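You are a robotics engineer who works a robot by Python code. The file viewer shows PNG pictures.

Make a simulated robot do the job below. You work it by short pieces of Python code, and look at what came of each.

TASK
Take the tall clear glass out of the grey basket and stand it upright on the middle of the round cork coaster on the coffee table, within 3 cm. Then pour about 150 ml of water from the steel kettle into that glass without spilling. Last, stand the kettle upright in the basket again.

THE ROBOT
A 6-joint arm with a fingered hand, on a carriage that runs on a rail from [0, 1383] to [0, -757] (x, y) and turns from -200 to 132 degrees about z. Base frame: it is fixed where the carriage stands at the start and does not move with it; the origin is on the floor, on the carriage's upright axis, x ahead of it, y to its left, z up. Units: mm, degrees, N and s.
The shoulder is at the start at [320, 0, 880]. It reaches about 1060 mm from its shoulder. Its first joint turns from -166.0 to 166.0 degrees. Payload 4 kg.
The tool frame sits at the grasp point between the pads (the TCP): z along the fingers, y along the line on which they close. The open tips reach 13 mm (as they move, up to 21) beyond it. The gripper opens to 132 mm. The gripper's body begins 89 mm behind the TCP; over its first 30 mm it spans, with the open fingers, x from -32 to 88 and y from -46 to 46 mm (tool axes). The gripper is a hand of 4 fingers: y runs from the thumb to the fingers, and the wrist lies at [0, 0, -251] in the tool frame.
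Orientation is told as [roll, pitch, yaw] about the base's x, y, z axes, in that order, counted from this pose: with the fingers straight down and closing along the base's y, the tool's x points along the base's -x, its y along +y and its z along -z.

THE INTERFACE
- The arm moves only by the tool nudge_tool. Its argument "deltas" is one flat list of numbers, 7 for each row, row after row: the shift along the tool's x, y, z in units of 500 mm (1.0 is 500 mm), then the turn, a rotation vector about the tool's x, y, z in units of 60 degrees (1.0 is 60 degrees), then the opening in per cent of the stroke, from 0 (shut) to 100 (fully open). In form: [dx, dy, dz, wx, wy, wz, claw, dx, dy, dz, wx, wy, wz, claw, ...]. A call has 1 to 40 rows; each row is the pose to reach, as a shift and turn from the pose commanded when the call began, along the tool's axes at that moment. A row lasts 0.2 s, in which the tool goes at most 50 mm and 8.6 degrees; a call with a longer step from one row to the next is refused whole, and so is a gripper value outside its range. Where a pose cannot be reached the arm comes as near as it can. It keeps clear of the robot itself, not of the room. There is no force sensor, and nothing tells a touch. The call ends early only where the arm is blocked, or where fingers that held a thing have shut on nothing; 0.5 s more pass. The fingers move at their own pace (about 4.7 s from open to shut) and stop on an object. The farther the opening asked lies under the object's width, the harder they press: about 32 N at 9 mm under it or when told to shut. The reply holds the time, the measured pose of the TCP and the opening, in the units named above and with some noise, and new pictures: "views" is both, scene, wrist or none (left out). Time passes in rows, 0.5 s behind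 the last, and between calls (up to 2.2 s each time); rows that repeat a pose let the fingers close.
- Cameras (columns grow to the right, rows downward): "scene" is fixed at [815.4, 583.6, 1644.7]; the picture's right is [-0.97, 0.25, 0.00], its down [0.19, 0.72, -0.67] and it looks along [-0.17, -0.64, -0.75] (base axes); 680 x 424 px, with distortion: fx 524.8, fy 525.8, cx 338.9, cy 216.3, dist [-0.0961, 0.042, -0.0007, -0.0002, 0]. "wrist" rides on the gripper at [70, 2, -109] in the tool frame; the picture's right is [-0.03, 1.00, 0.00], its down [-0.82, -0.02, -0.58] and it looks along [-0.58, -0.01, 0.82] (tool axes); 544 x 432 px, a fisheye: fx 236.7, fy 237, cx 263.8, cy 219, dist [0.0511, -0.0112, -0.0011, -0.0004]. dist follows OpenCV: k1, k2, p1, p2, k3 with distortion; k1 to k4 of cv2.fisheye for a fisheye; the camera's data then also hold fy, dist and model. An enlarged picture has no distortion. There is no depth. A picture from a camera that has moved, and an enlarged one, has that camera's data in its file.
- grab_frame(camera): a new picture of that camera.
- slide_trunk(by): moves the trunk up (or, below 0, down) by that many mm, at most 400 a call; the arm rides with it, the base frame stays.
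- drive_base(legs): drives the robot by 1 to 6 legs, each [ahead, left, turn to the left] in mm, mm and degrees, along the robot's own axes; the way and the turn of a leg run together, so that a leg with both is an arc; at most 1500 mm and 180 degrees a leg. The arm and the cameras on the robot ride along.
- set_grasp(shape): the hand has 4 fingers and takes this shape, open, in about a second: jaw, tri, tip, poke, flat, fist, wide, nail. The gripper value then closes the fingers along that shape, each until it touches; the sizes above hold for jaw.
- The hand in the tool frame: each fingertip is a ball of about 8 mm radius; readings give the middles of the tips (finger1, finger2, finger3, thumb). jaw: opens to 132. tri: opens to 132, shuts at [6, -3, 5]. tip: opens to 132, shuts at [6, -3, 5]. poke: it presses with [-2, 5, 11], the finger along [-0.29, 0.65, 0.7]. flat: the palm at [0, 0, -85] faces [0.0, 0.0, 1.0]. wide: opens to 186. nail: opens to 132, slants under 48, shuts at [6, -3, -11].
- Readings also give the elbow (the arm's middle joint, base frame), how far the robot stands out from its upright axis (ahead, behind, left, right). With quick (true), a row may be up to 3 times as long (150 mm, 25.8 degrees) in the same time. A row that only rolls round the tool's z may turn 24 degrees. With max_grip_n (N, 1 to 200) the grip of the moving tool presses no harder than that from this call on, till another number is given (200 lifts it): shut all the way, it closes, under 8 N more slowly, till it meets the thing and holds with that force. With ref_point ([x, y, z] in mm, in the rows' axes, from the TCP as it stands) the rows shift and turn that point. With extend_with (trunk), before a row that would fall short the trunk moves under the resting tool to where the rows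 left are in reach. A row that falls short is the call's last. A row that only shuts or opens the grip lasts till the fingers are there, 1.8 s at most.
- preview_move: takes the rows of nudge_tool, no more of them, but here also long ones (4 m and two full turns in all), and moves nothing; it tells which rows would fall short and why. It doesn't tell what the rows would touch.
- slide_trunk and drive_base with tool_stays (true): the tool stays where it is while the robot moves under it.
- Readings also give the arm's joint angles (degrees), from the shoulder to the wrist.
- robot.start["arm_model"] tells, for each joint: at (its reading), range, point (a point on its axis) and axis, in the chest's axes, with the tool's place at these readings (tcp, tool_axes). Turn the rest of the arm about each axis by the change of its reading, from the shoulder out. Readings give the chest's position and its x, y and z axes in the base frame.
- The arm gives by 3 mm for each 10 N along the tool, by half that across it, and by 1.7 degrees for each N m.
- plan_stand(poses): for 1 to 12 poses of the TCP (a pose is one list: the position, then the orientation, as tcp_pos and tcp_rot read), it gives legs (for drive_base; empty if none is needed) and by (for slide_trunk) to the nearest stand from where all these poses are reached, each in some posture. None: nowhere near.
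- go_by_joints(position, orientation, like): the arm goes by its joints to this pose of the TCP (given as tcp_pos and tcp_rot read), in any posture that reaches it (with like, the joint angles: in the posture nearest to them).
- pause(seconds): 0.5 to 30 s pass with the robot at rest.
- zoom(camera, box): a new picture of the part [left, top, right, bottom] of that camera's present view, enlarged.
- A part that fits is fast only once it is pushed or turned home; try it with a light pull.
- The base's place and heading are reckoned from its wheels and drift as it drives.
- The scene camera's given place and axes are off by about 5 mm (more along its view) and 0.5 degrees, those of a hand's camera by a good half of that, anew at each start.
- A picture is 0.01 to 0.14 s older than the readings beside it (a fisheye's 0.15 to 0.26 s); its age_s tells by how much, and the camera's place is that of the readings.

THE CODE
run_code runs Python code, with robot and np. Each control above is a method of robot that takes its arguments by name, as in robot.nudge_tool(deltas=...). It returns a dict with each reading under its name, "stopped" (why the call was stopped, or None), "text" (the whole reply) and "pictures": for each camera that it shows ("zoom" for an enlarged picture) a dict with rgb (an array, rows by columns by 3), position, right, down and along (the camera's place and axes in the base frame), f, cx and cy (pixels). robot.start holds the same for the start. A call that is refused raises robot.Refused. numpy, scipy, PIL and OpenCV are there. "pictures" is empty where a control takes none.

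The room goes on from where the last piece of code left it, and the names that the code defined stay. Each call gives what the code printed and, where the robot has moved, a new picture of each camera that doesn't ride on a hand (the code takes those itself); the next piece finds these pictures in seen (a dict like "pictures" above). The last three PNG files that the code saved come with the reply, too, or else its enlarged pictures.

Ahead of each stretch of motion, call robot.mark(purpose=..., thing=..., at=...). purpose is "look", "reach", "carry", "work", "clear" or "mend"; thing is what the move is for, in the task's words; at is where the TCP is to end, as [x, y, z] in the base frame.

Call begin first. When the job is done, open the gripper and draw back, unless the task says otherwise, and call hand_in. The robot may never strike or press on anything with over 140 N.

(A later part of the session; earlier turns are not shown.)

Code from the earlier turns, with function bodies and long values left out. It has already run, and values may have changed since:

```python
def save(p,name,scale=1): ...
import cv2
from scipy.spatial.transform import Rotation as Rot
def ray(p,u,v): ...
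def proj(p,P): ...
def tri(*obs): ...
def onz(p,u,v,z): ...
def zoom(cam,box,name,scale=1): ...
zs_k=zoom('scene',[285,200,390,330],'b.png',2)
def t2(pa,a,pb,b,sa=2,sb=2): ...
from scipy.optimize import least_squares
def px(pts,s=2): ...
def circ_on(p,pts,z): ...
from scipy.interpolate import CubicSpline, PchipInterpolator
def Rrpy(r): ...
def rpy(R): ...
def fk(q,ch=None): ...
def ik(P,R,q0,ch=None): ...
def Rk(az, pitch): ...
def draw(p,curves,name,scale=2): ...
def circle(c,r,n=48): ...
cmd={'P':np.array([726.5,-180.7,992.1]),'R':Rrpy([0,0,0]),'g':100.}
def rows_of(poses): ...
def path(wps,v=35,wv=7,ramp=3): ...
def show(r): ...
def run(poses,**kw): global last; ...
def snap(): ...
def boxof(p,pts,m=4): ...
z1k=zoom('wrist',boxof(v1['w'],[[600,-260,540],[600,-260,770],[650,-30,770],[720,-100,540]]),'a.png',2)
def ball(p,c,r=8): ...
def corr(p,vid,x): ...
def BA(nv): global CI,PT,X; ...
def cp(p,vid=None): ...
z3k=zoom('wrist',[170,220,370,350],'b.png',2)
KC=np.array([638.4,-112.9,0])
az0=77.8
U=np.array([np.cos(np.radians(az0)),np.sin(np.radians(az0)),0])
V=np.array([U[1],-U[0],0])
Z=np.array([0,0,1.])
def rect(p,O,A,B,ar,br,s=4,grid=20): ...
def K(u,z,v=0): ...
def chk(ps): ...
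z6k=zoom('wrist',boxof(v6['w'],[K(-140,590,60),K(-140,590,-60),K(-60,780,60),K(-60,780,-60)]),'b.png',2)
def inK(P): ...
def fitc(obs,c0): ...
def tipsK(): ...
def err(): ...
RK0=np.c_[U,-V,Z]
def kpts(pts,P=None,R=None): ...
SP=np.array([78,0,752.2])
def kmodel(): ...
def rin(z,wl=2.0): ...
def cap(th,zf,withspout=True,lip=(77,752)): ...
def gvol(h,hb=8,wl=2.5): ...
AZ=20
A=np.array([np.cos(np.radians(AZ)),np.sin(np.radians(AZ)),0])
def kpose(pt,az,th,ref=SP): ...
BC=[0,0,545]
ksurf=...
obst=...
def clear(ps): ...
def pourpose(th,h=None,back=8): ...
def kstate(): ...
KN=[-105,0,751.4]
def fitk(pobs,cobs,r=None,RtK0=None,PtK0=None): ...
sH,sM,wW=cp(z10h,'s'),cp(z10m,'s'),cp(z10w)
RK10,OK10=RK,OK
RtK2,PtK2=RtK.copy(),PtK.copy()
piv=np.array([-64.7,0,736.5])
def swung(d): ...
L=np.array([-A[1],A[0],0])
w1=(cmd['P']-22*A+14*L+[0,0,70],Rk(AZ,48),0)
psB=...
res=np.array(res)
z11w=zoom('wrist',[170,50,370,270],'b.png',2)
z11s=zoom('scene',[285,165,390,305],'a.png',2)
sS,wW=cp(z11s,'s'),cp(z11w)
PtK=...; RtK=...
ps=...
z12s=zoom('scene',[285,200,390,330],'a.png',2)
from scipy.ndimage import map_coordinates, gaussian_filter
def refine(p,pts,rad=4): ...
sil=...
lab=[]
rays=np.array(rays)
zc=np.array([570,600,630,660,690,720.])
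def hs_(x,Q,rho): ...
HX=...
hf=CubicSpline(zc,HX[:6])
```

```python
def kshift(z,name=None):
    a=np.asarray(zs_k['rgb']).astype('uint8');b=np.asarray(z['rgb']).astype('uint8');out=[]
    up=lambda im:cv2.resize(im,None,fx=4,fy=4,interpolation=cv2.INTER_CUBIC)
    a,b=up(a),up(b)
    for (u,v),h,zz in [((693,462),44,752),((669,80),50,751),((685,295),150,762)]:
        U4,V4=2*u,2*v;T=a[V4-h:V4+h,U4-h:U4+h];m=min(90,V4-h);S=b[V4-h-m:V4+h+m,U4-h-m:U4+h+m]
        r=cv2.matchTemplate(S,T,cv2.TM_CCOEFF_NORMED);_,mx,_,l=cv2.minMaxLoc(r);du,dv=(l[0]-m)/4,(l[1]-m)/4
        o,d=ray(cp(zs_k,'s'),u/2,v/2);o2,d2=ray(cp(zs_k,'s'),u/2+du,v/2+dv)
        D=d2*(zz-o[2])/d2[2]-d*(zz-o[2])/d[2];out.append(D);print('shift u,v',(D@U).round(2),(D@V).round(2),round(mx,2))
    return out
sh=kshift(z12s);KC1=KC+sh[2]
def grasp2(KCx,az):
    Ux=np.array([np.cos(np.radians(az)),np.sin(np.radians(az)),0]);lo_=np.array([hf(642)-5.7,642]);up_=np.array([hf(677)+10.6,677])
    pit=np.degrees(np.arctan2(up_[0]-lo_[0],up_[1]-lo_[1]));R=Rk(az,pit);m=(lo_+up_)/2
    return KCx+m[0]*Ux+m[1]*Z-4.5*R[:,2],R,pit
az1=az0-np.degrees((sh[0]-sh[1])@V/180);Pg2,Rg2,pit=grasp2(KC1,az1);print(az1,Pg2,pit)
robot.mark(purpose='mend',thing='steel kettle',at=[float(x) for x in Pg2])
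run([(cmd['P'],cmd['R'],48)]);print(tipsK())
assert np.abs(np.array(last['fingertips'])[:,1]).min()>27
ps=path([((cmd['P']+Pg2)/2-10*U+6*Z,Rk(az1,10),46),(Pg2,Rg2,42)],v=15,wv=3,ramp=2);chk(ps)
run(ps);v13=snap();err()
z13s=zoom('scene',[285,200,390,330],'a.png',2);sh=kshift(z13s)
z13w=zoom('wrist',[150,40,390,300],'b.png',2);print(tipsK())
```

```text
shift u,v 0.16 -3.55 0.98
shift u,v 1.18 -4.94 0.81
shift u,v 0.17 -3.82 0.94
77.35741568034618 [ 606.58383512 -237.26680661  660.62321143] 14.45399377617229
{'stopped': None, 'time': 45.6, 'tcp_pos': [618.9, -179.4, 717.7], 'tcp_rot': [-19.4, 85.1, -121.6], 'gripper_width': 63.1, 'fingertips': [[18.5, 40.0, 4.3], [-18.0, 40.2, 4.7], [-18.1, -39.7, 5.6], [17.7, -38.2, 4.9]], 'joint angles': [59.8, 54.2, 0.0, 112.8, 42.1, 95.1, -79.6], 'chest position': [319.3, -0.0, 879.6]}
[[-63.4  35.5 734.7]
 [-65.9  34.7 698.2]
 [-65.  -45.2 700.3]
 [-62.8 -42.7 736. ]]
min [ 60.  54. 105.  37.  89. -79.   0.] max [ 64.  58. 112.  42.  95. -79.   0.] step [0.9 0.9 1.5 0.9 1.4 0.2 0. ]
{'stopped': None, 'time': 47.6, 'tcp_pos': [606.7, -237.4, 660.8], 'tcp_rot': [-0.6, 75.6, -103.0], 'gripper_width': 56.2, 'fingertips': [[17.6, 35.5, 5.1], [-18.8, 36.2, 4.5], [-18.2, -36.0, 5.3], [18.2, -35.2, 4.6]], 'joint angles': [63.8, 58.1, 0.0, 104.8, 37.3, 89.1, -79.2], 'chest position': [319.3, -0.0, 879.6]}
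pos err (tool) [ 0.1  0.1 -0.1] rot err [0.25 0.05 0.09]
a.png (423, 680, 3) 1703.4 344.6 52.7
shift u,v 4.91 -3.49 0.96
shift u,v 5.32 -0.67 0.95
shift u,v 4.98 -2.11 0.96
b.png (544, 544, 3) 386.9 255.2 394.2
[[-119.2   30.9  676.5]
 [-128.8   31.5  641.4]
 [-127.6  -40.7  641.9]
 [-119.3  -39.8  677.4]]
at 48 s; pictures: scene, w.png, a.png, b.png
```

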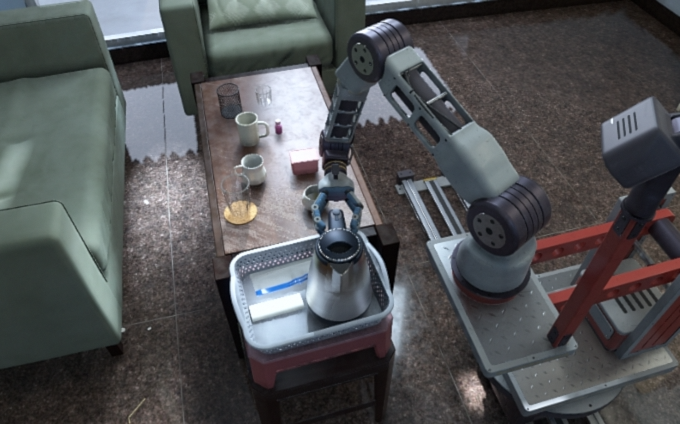

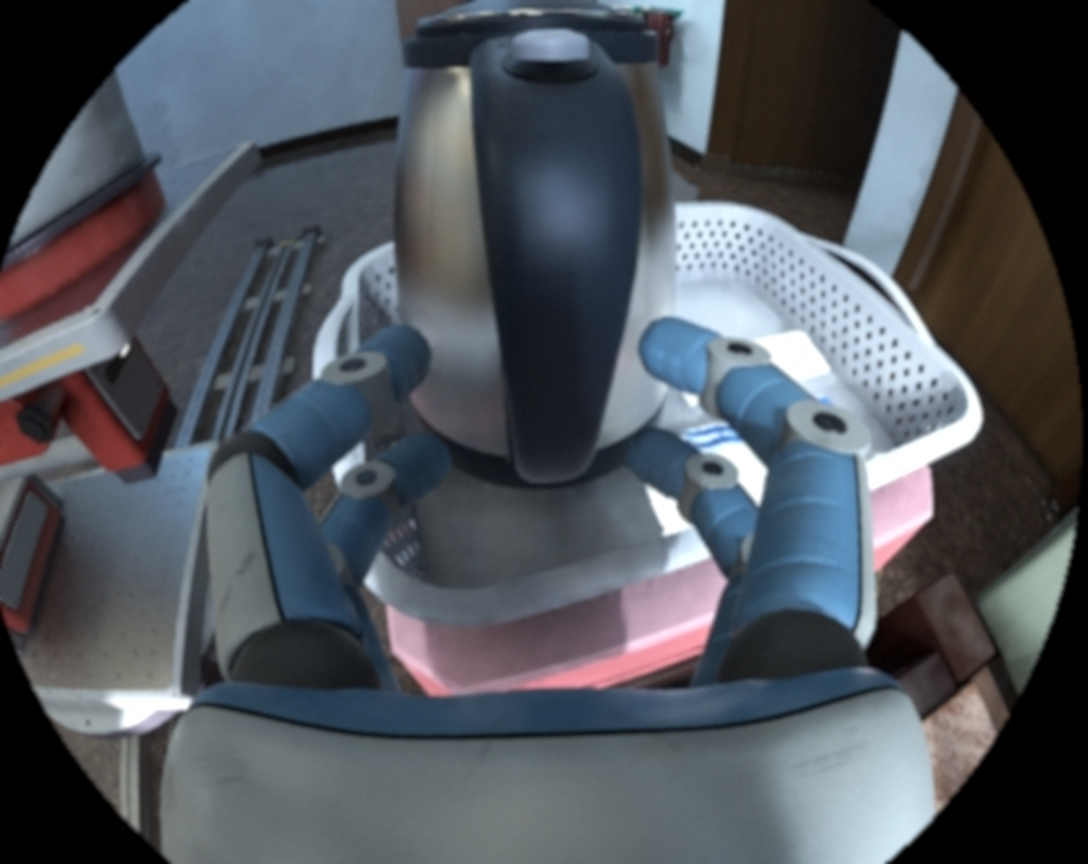

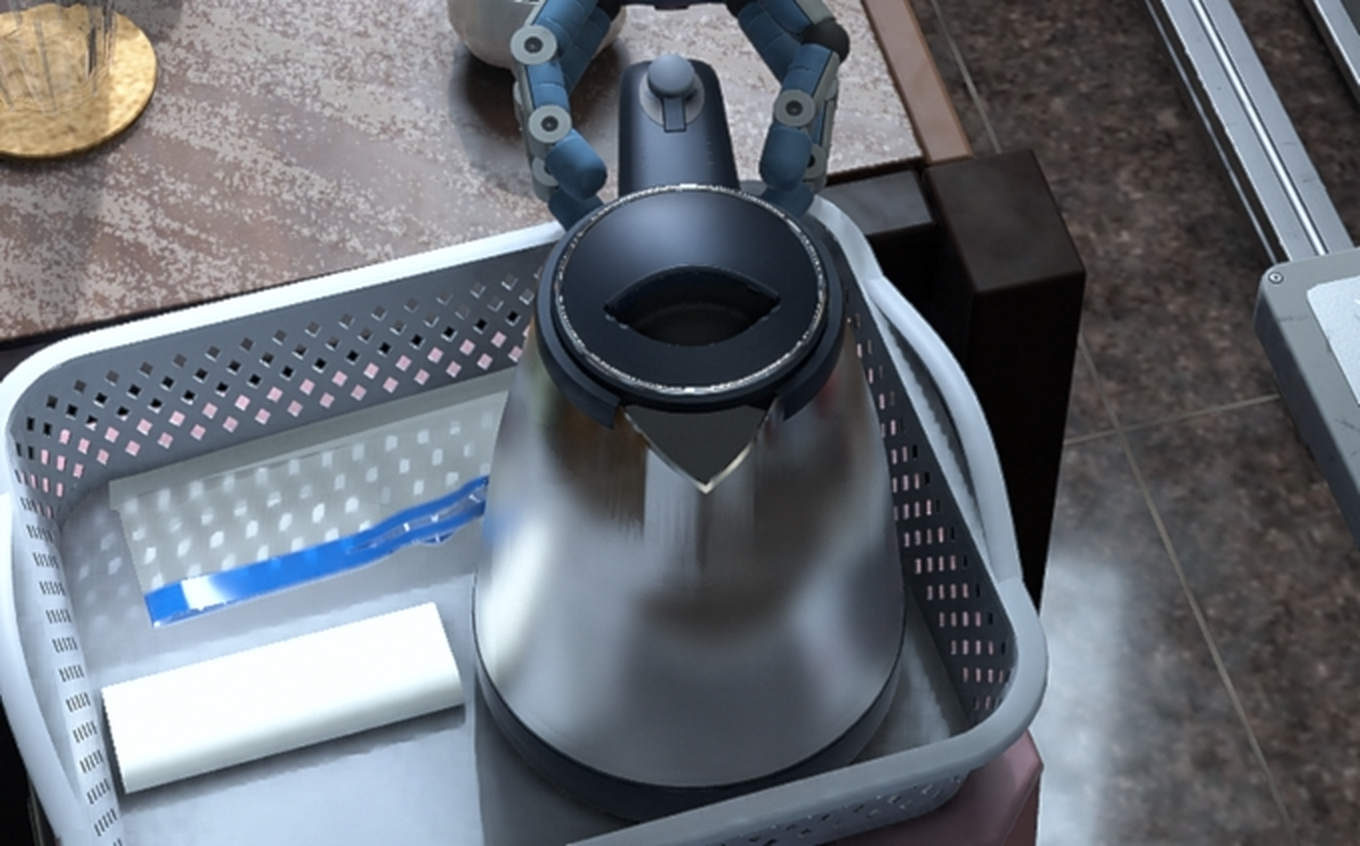

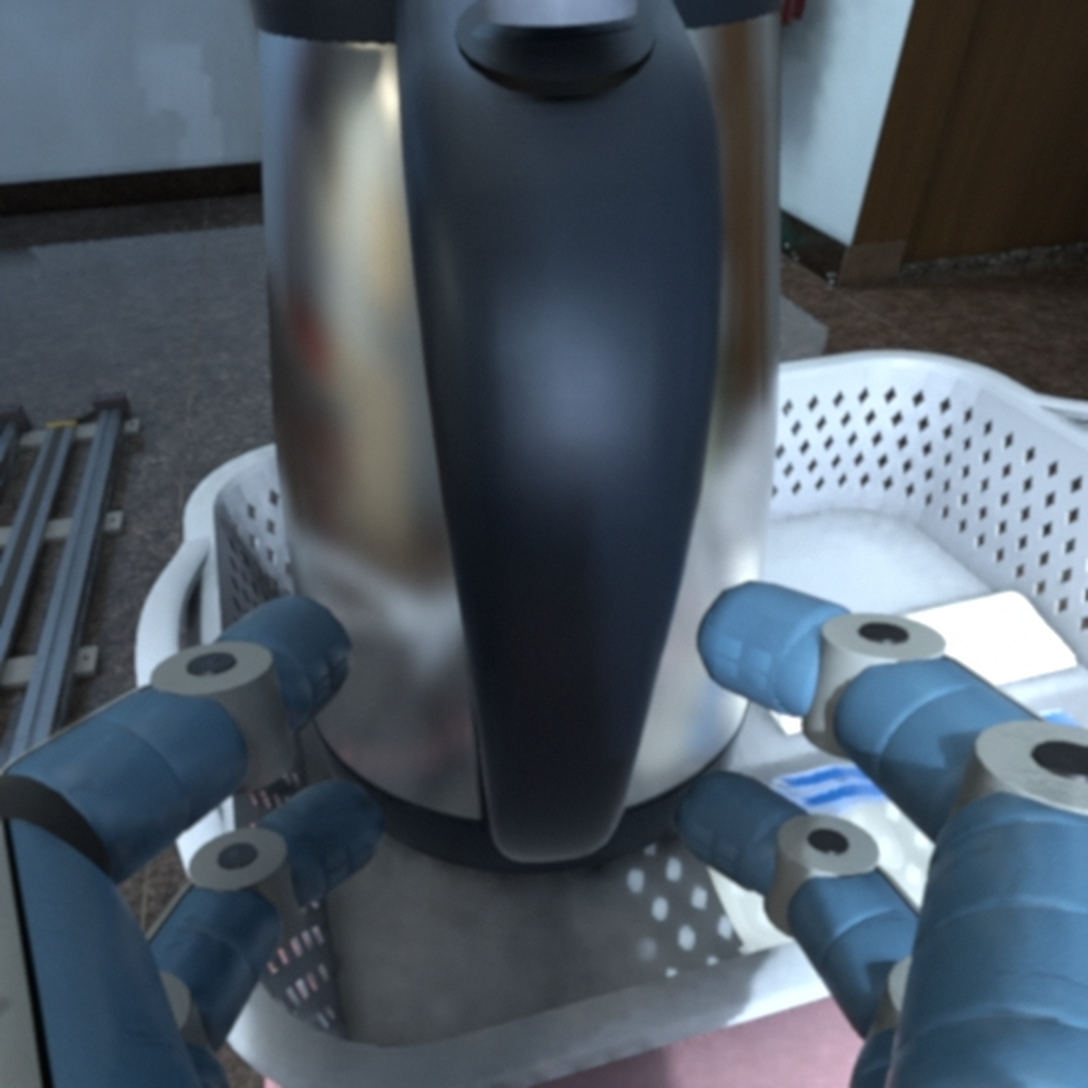

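```python
KC1=KC+sh[2];az1=az0-np.degrees((sh[0]-sh[1])@V/180);Pg2,Rg2,pit=grasp2(KC1,az1);print(az1,Pg2)
RK1=Rot.from_euler('z',az1,degrees=True).as_matrix()
# cross-check with the wrist view of the handle
for pts in [[(425,350),(440,480),(462,610),(475,700)],[(717,350),(700,490),(672,610),(650,710)]]:
    out=[]
    for q in refine(z13w,pts):
        o,d=ray(cp(z13w),*q);o=RK1.T@(o-KC1);d=RK1.T@d;out.append(hs_(HX,o+np.outer(np.linspace(60,220,800),d),4).min().round(1))
    print(out)
robot.mark(purpose='mend',thing='steel kettle',at=[float(x) for x in Pg2])
ps=path([(Pg2,Rg2,34)],v=4,wv=2,ramp=1)
run(ps+[(Pg2,Rg2,0)]*3);v14=snap();err()
def tipsK1():
    P=np.array(last['tcp_pos']);R=Rrpy(last['tcp_rot']);return ((np.array(last['fingertips'])@R.T+P-KC1)@RK1).round(1)
print(tipsK1())
z14s=zoom('scene',[285,200,390,330],'a.png',2);sh=kshift(z14s)
z14w=zoom('wrist',[150,40,390,300],'b.png',2)
z14h=zoom('scene',[300,180,378,260],'c.png',2)
```

```text
78.69534341616102 [ 612.21378064 -233.54384011  660.62321143]
[np.float64(-2.3), np.float64(-2.3), np.float64(-2.7), np.float64(-3.3)]
[np.float64(2.4), np.float64(3.5), np.float64(3.3), np.float64(3.0)]
{'stopped': None, 'time': 50.1, 'tcp_pos': [613.2, -231.9, 660.4], 'tcp_rot': [0.0, 74.7, -101.4], 'gripper_width': 20.0, 'fingertips': [[17.9, 16.9, 3.6], [-17.8, 19.3, 4.1], [-18.8, -14.9, 4.0], [18.8, -14.0, 3.0]], 'joint angles': [62.5, 57.7, 0.0, 105.1, 37.3, 88.3, -79.3], 'chest position': [319.3, 0.1, 879.5]}
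pos err (tool) [0.2 0.6 1.8] rot err [-0.09 -0.85  0.02]
[[-118.5  -17.6  676.7]
 [-127.4  -19.9  642.1]
 [-127.7   14.3  641.2]
 [-118.8   13.3  677.7]]
a.png (423, 680, 3) 1703.4 344.6 52.7
shift u,v 3.51 -3.07 0.95
shift u,v 4.59 -0.35 0.89
shift u,v 3.48 -1.68 0.95
b.png (544, 544, 3) 386.9 255.2 394.2
c.png (423, 680, 3) 2780.9 339.2 192.0
at 50 s; pictures: scene, a.png, b.png, c.png
```

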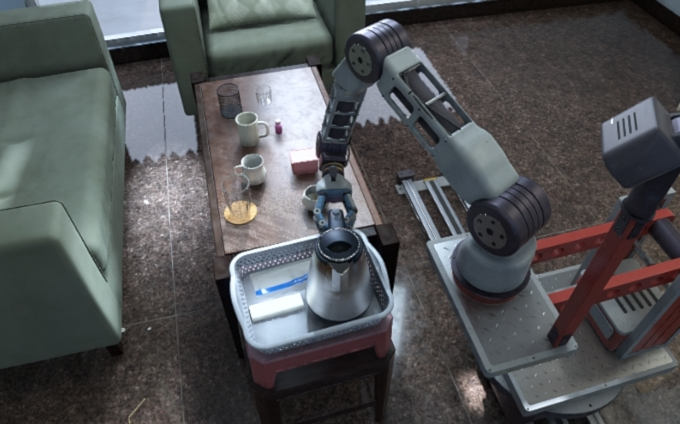

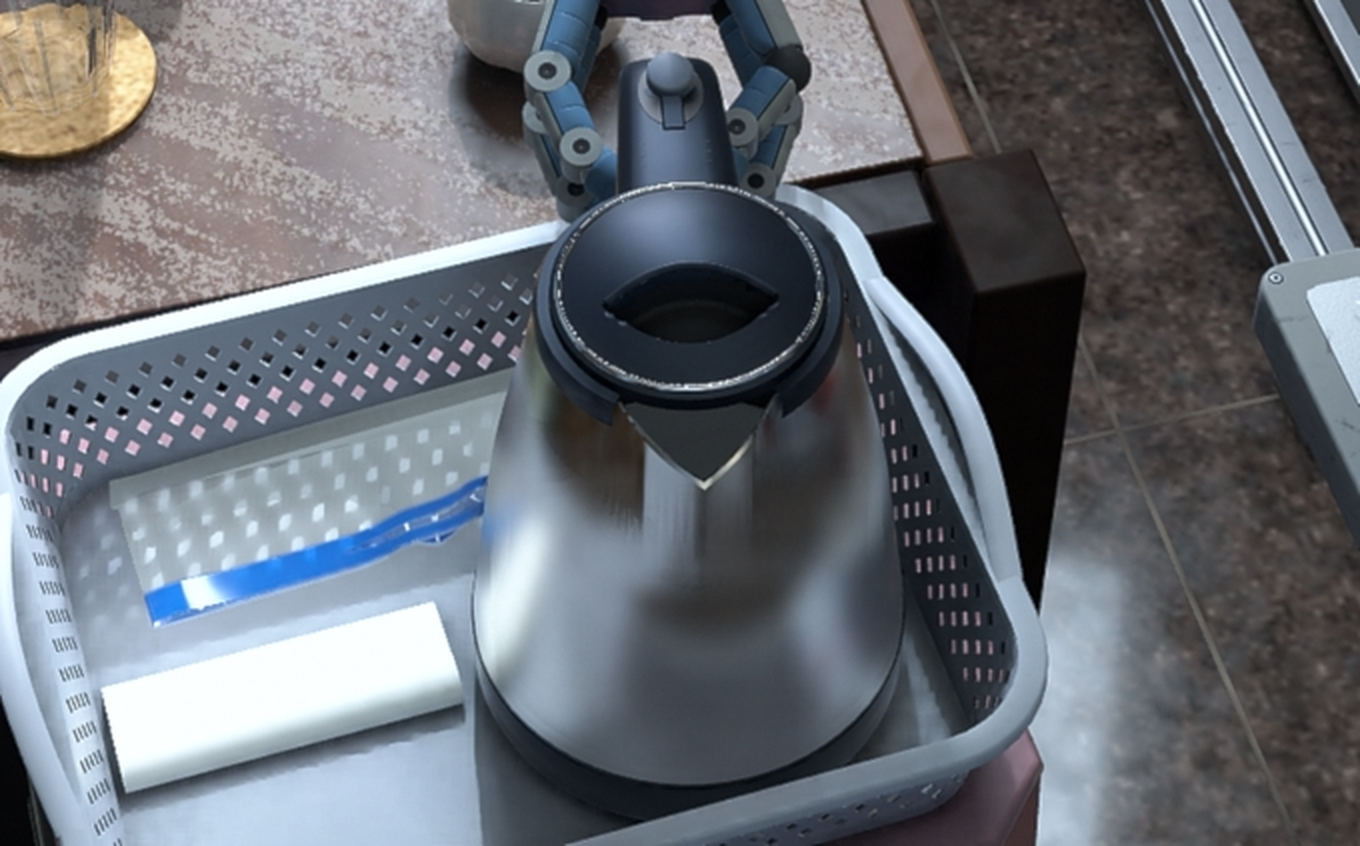

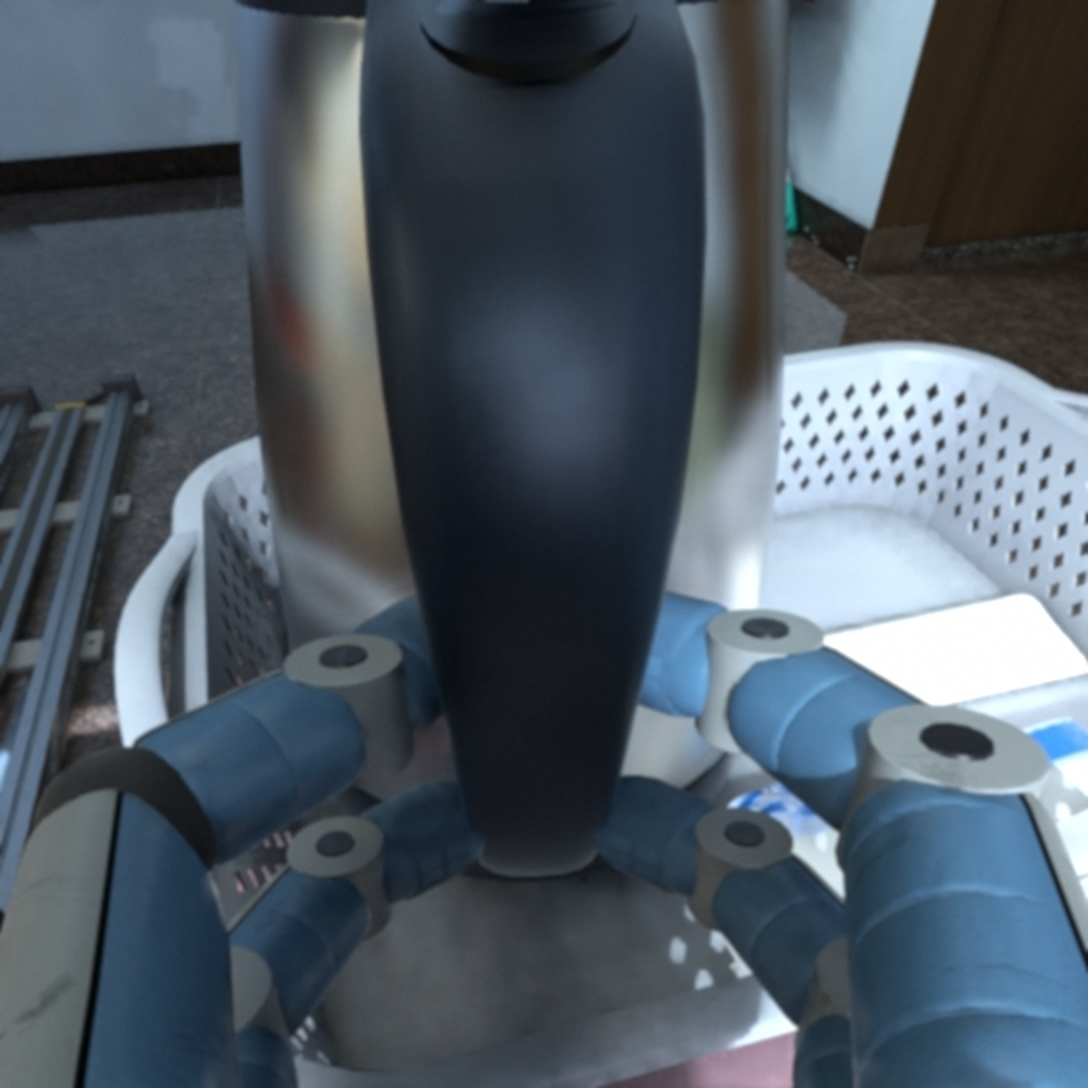

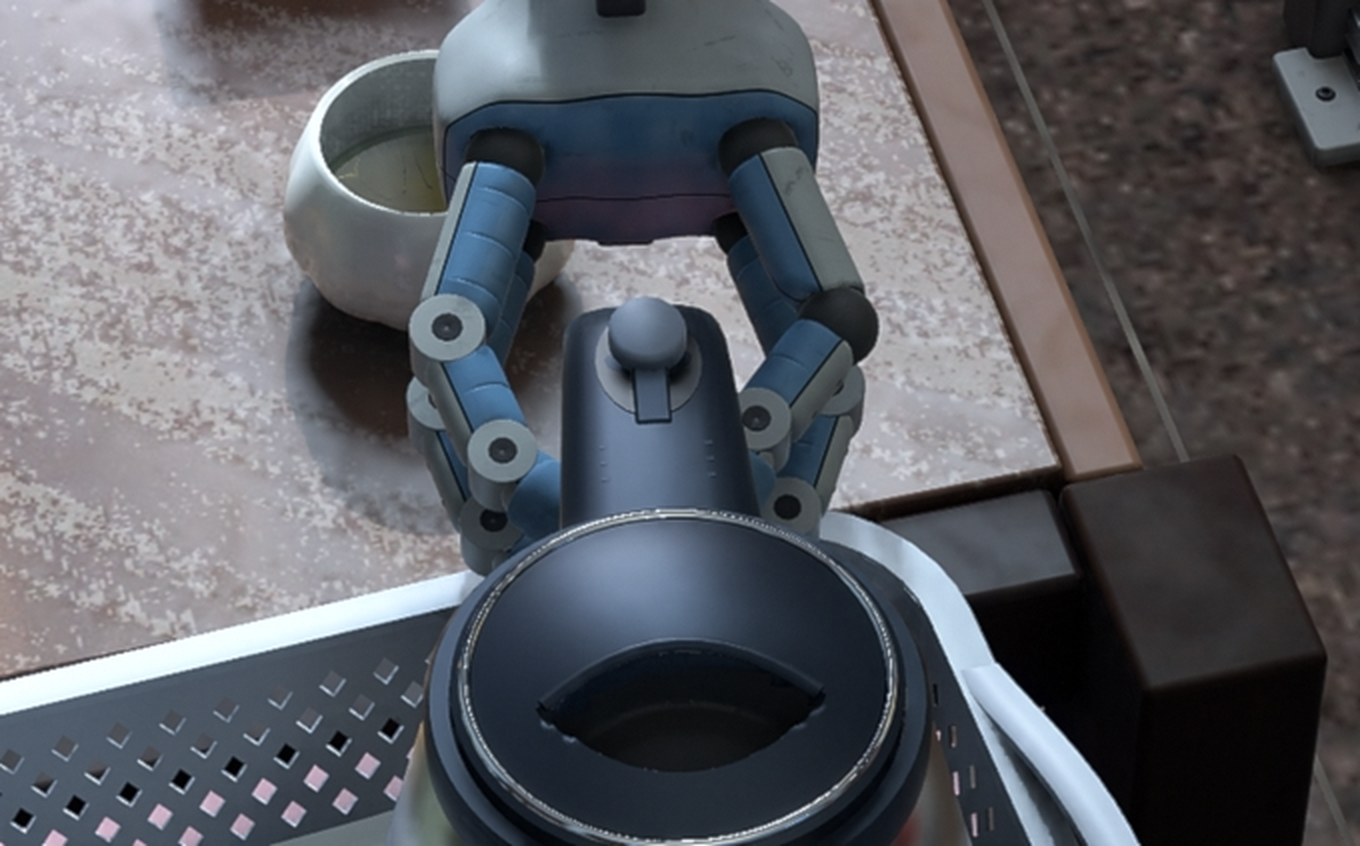

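```python
r=v14['r'];P8=np.array(r['tcp_pos']);R8=Rrpy(r['tcp_rot'])
RtK=R8.T@RK1;PtK=R8.T@(KC+sh[2]-P8)
robot.mark(purpose='carry',thing='steel kettle',at=[630,-610,750])
run(path([(Pg2+[0,0,22],Rk(az1,pit-0.5),0)],v=6,wv=2,ramp=2));v15=snap();err();kstate()
z15s=zoom('scene',[285,185,390,330],'a.png',2);draw(cp(z15s,'s'),kmodel(),'a.png')
z15w=zoom('wrist',[150,40,390,300],'b.png',2)
```

```text
{'stopped': None, 'time': 51.9, 'tcp_pos': [612.0, -234.0, 682.7], 'tcp_rot': [0.3, 74.6, -101.2], 'gripper_width': 20.2, 'fingertips': [[18.4, 16.4, 5.1], [-17.7, 19.6, 2.9], [-17.9, -15.8, 3.7], [18.8, -14.0, 3.0]], 'joint angles': [62.6, 54.9, 0.0, 106.0, 37.2, 89.7, -78.3], 'chest position': [319.5, -0.0, 879.5]}
pos err (tool) [-0.  -0.1 -0.5] rot err [-0.2  -1.45 -0.03]
tilt 0.13 spout-G [-182.9  502.   307.8]
a.png (423, 680, 3) 1527.9 344.1 90.9
b.png (544, 544, 3) 386.9 255.2 394.2
at 52 s; pictures: scene, w.png, a.png, b.png
```

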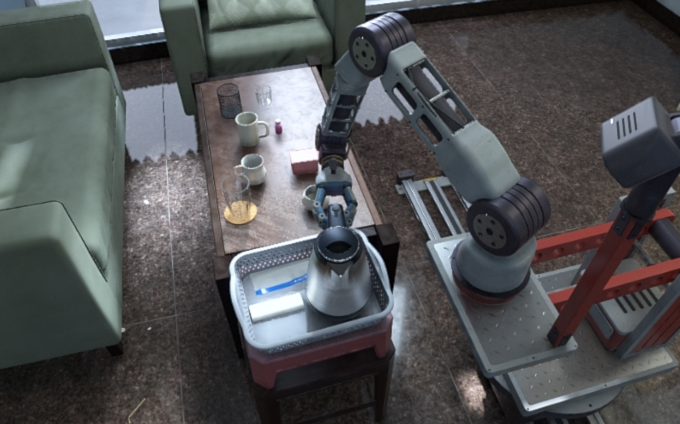

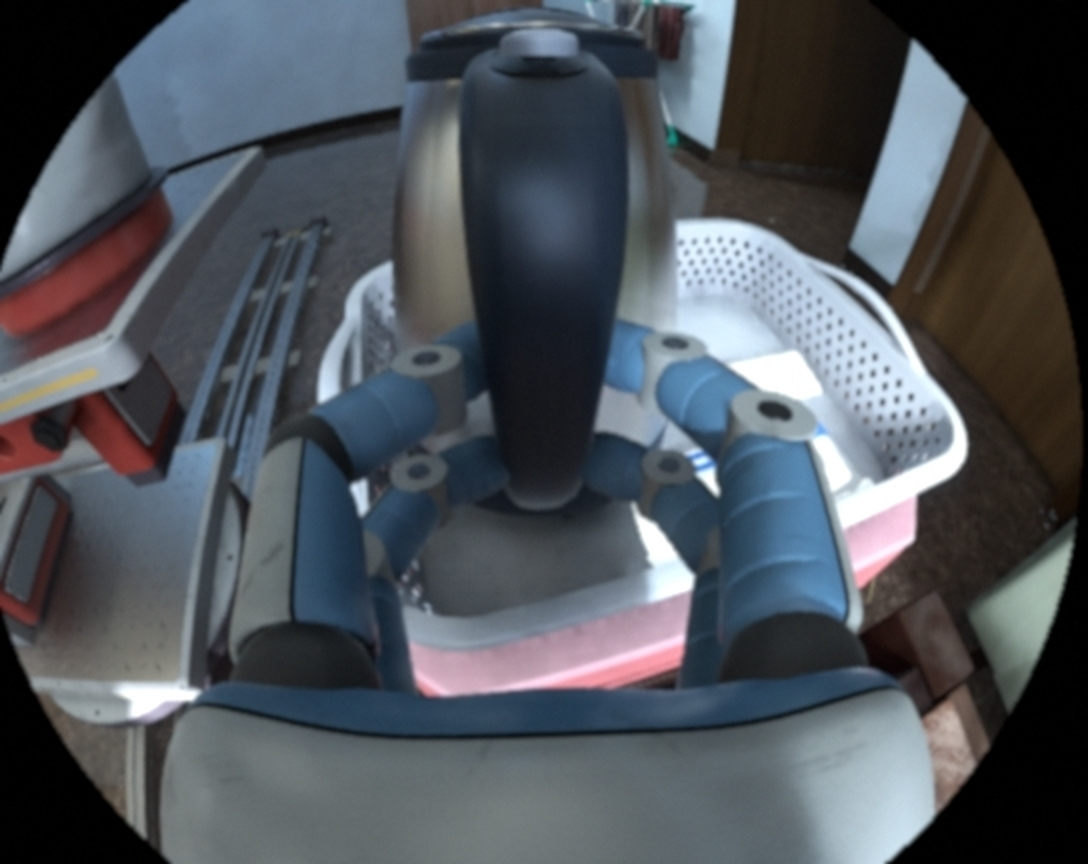

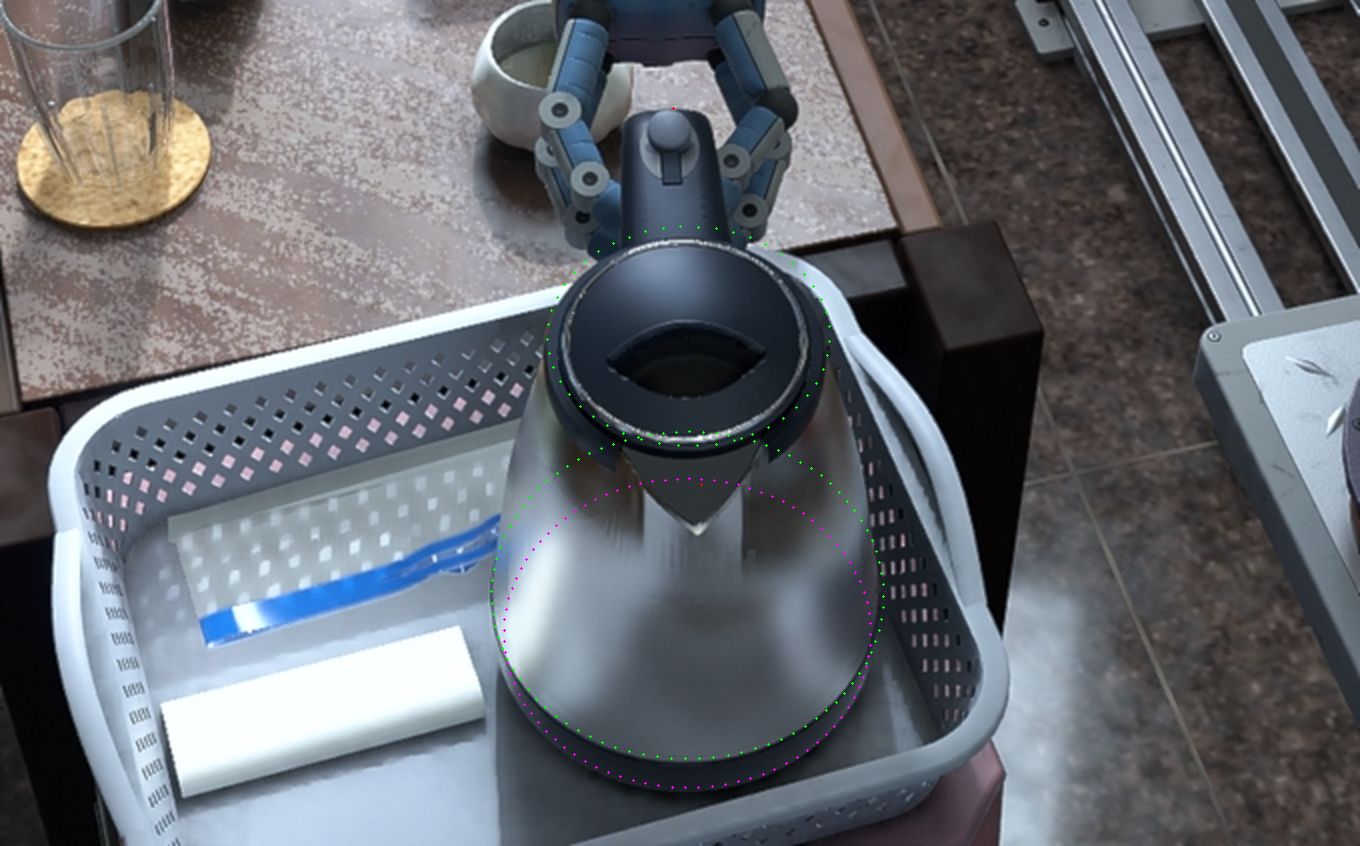

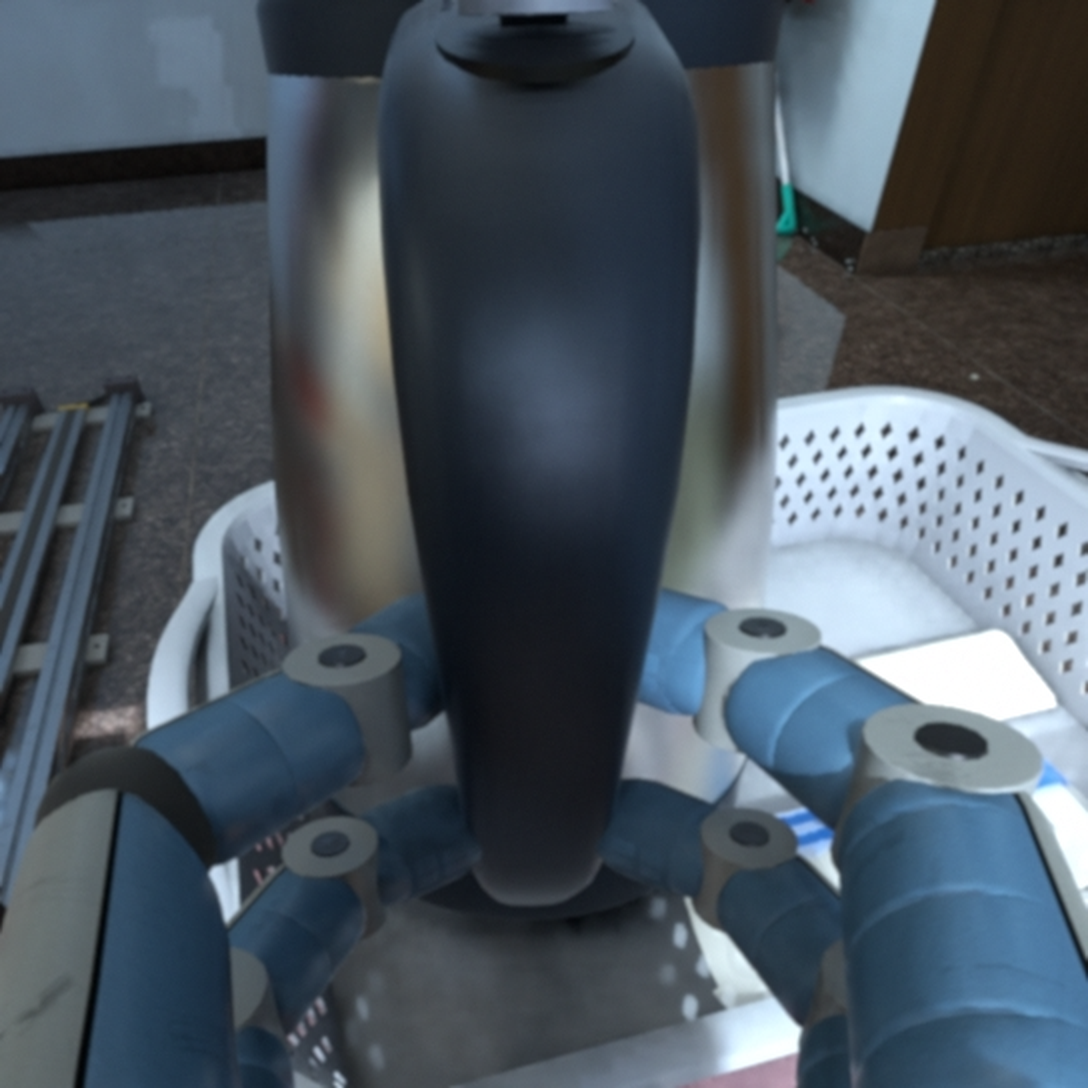

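```python
sS,wW=cp(z15s,'s'),cp(z15w)
RtK3,PtK3=RtK.copy(),PtK.copy()
RtK,PtK=fitk([(sS,(697,533),SP),(sS,(669,127),KN)],
  [(sS,[(491,600),(510,672),(570,733),(685,762),(790,735),(855,677),(879,600)],573.7,80.9),(wW,[(280,74),(370,77),(700,68),(760,63)],741.2,52),(wW,[(335,795),(350,812),(730,780),(705,803)],573.7,80.9)])
kstate();print('front edge',kpts([77,0,545]),'rear',kpts([-77,0,545]));print('tips',((np.array(last['fingertips'])-PtK)@RtK).round(1))
z15b=zoom('scene',[295,285,385,335],'a.png',2)
```

```text
fit [-4.3  1.9  8.   0.4  5.2 -0.1] rms 0.31
tilt 5.29 spout-G [-179.2  508.7  288.9]
front edge [[650.40001521 -47.3665086  548.93432295]] rear [[ 619.88112906 -197.64535538  563.1070362 ]]
tips [[-116.8  -15.2  678. ]
 [-125.3  -18.6  642.9]
 [-124.5   16.8  642.3]
 [-118.8   15.2  678.5]]
a.png (423, 680, 3) 3939.9 331.5 -493.6
at 52 s; pictures: a.png
```

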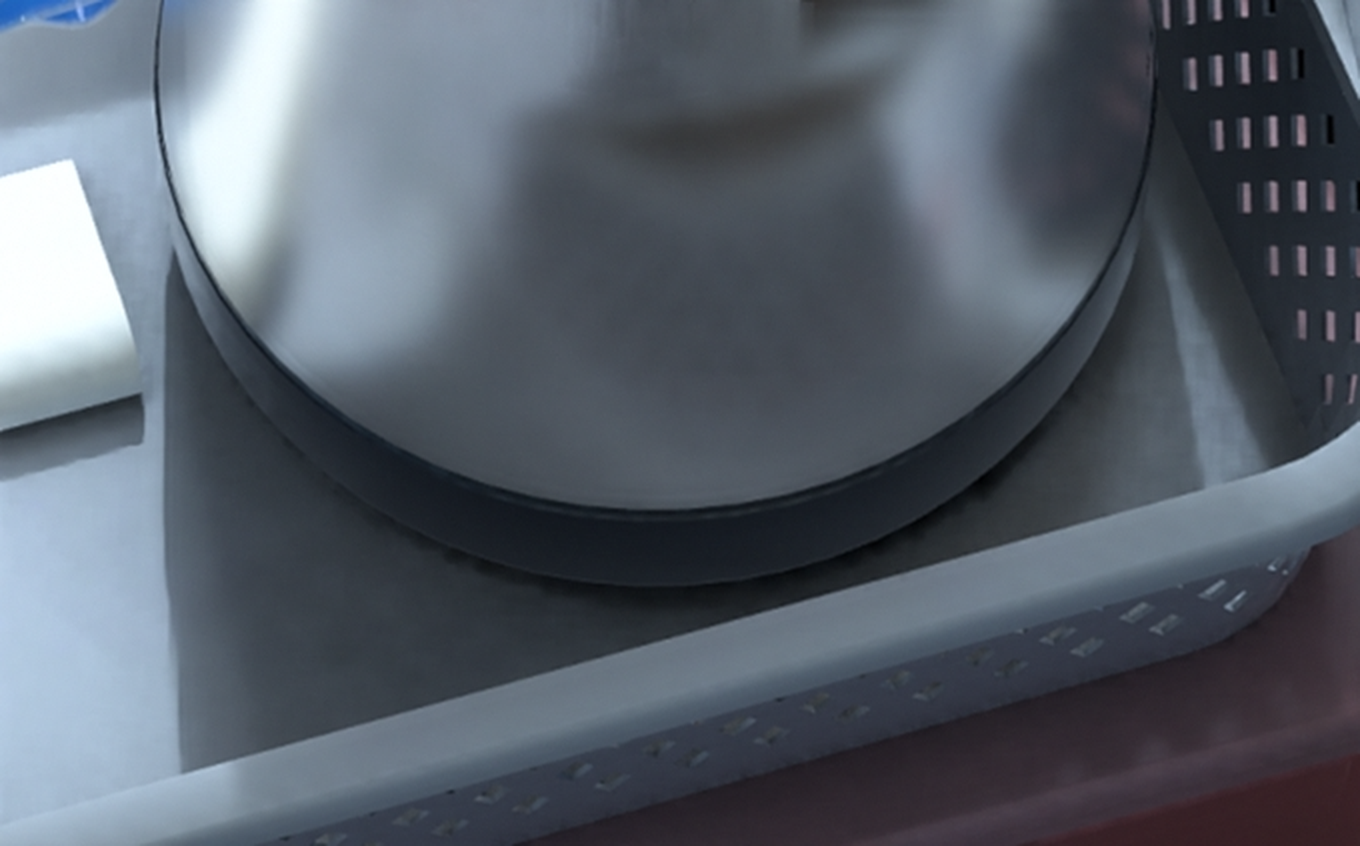

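```python
def slip(za,zb):
    a=np.asarray(za['rgb']).astype(float).mean(2);b=np.asarray(zb['rgb']).astype(float).mean(2);out=[]
    for im in (a,b):
        e=[]
        for c0,c1 in [(160,180),(355,375)]:
            pr=gaussian_filter(im[:200,c0:c1].mean(1),1);g=np.gradient(np.log(pr+5));i=g[2:-2].argmax()+2;e.append(i+0.5*(g[i-1]-g[i+1])/(g[i-1]-2*g[i]+g[i+1]))
        out.append(e)
    print('collar edge rows',np.round(out,2))
run(path([(cmd['P']+[0,0,25],cmd['R'],0)],v=7,wv=2,ramp=2));v16=snap();err();kstate()
z16s=zoom('scene',[285,185,390,330],'a.png',2);draw(cp(z16s,'s'),kmodel(),'a.png')
z16w=zoom('wrist',[150,40,390,300],'b.png',2);slip(z15w,z16w)
```

```text
{'stopped': None, 'time': 53.5, 'tcp_pos': [612.3, -235.3, 706.9], 'tcp_rot': [-0.9, 75.8, -102.1], 'gripper_width': 20.1, 'fingertips': [[18.4, 16.4, 5.1], [-17.7, 19.6, 2.9], [-17.9, -15.8, 3.7], [18.7, -15.0, 4.3]], 'joint angles': [62.7, 52.7, 0.0, 106.4, 37.3, 92.4, -76.9], 'chest position': [319.5, -0.0, 879.5]}
pos err (tool) [-1.1  0.4 -1.5] rot err [ 0.13 -0.24  0.2 ]
tilt 4.12 spout-G [-179.8  506.   317.5]
a.png (423, 680, 3) 1527.9 344.1 90.9
b.png (544, 544, 3) 386.9 255.2 394.2
collar edge rows [[37.85 32.01]
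 [36.58 31.36]]
at 53 s; pictures: scene, w.png, a.png, b.png
```

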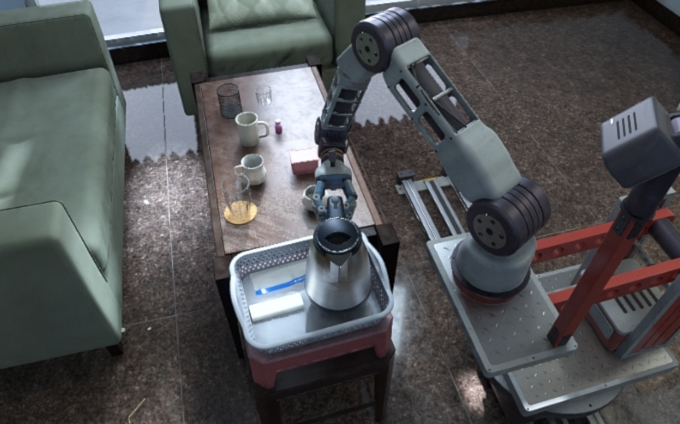

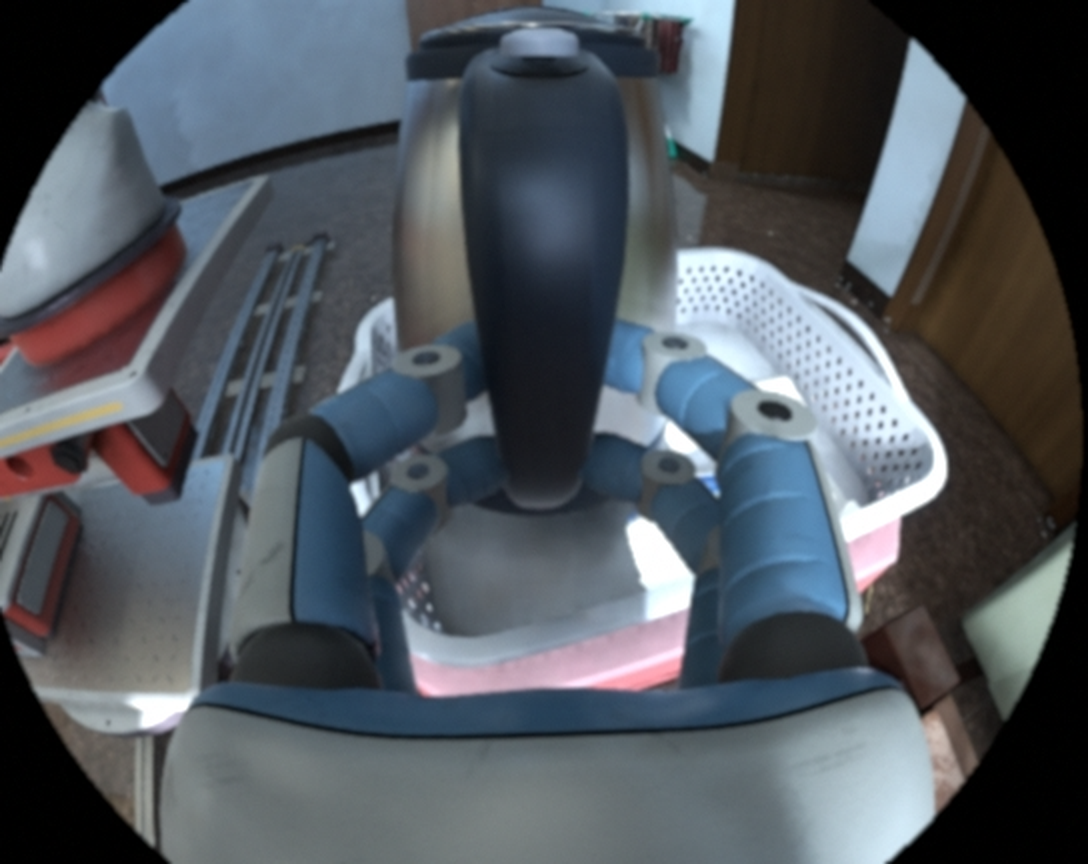

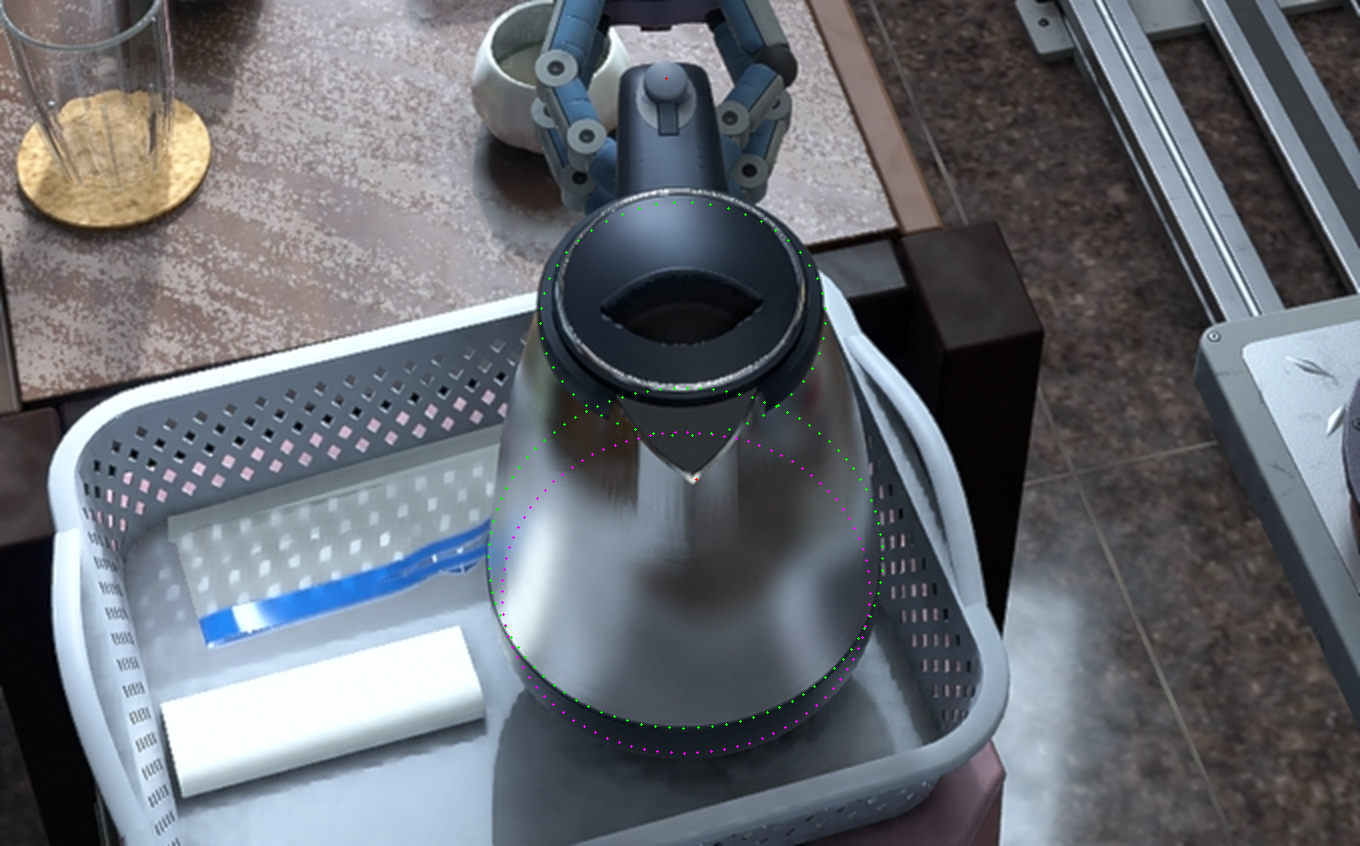

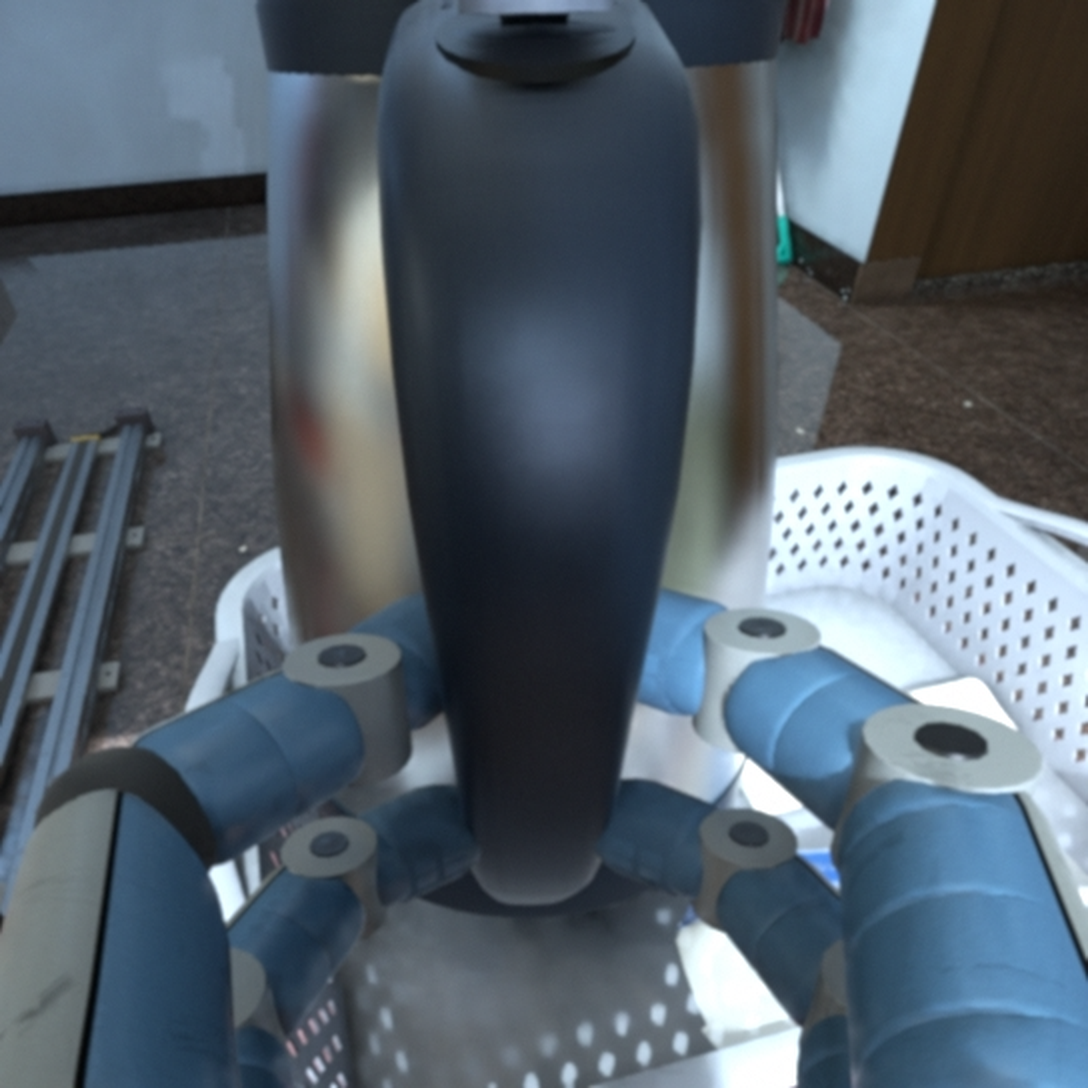

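```python
obst['mug']=([772,-675],45,539)
psC=path([kpose([635,-122,640],az1,6,BC),kpose([648,-270,690],62,19,BC),kpose([655,-455,665],36,34,BC),pourpose(46,118,26),pourpose(55,62,12)],v=26,wv=3.6,ramp=5)
print(len(psC));o=chk(psC);c=clear(psC);print(np.round(c['basket']))
assert min(min(v) for v in c.values())>11 and o[:,-1].max()<0.5
robot.mark(purpose='carry',thing='steel kettle',at=[float(x) for x in psC[-1][0]])
run(psC);v17=snap();err();kstate()
z17=zoom('scene',[195,110,345,235],'a.png',2);draw(cp(z17,'s'),kmodel(),'a.png')
z17w=zoom('wrist',[150,40,390,300],'b.png',2);slip(z16w,z17w)
```

```text
31
min [ 63.  35.  72.  28.  63. -77.   0.] max [ 76.  52. 110.  43.  95. -15.   0.] step [1.6 3.2 3.9 2.7 3.1 3.1 0. ]
{'glass': (np.float64(35.7), 30), 'mug': (np.float64(43.0), 30), 'bowl': (np.float64(36.7), 30), 'box': (np.float64(48.6), 30), 'mug2': (np.float64(154.2), 28), 'table': (np.float64(69.3), 30), 'basket': (np.float64(13.2), 0)}
[ 13.  14.  16.  21.  36.  50.  63.  74.  77.  72.  63.  53.  45.  40.
  40.  47.  60.  78.  97. 118. 143. 169. 194. 220. 243. 254. 254. 253.
 250. 247. 245.]
{'stopped': None, 'time': 61.1, 'tcp_pos': [643.3, -606.2, 763.6], 'tcp_rot': [0.4, 24.9, -159.4], 'gripper_width': 20.2, 'fingertips': [[17.5, 15.3, 3.8], [-17.9, 19.4, 3.7], [-17.6, -15.7, 4.3], [19.4, -13.0, 4.4]], 'joint angles': [70.7, 46.1, 0.0, 74.0, 28.0, 63.1, -14.9], 'chest position': [319.5, -0.1, 879.5]}
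pos err (tool) [ 0.4  1.  -1.4] rot err [-0.06  0.02 -0.18]
tilt 54.98 spout-G [-11.1  -5.  183.6]
a.png (423, 680, 3) 1762.8 573.9 359.9
b.png (544, 544, 3) 386.9 255.2 394.2
collar edge rows [[ 36.58  31.36]
 [157.57 186.97]]
at 61 s; pictures: scene, w.png, a.png, b.png
```

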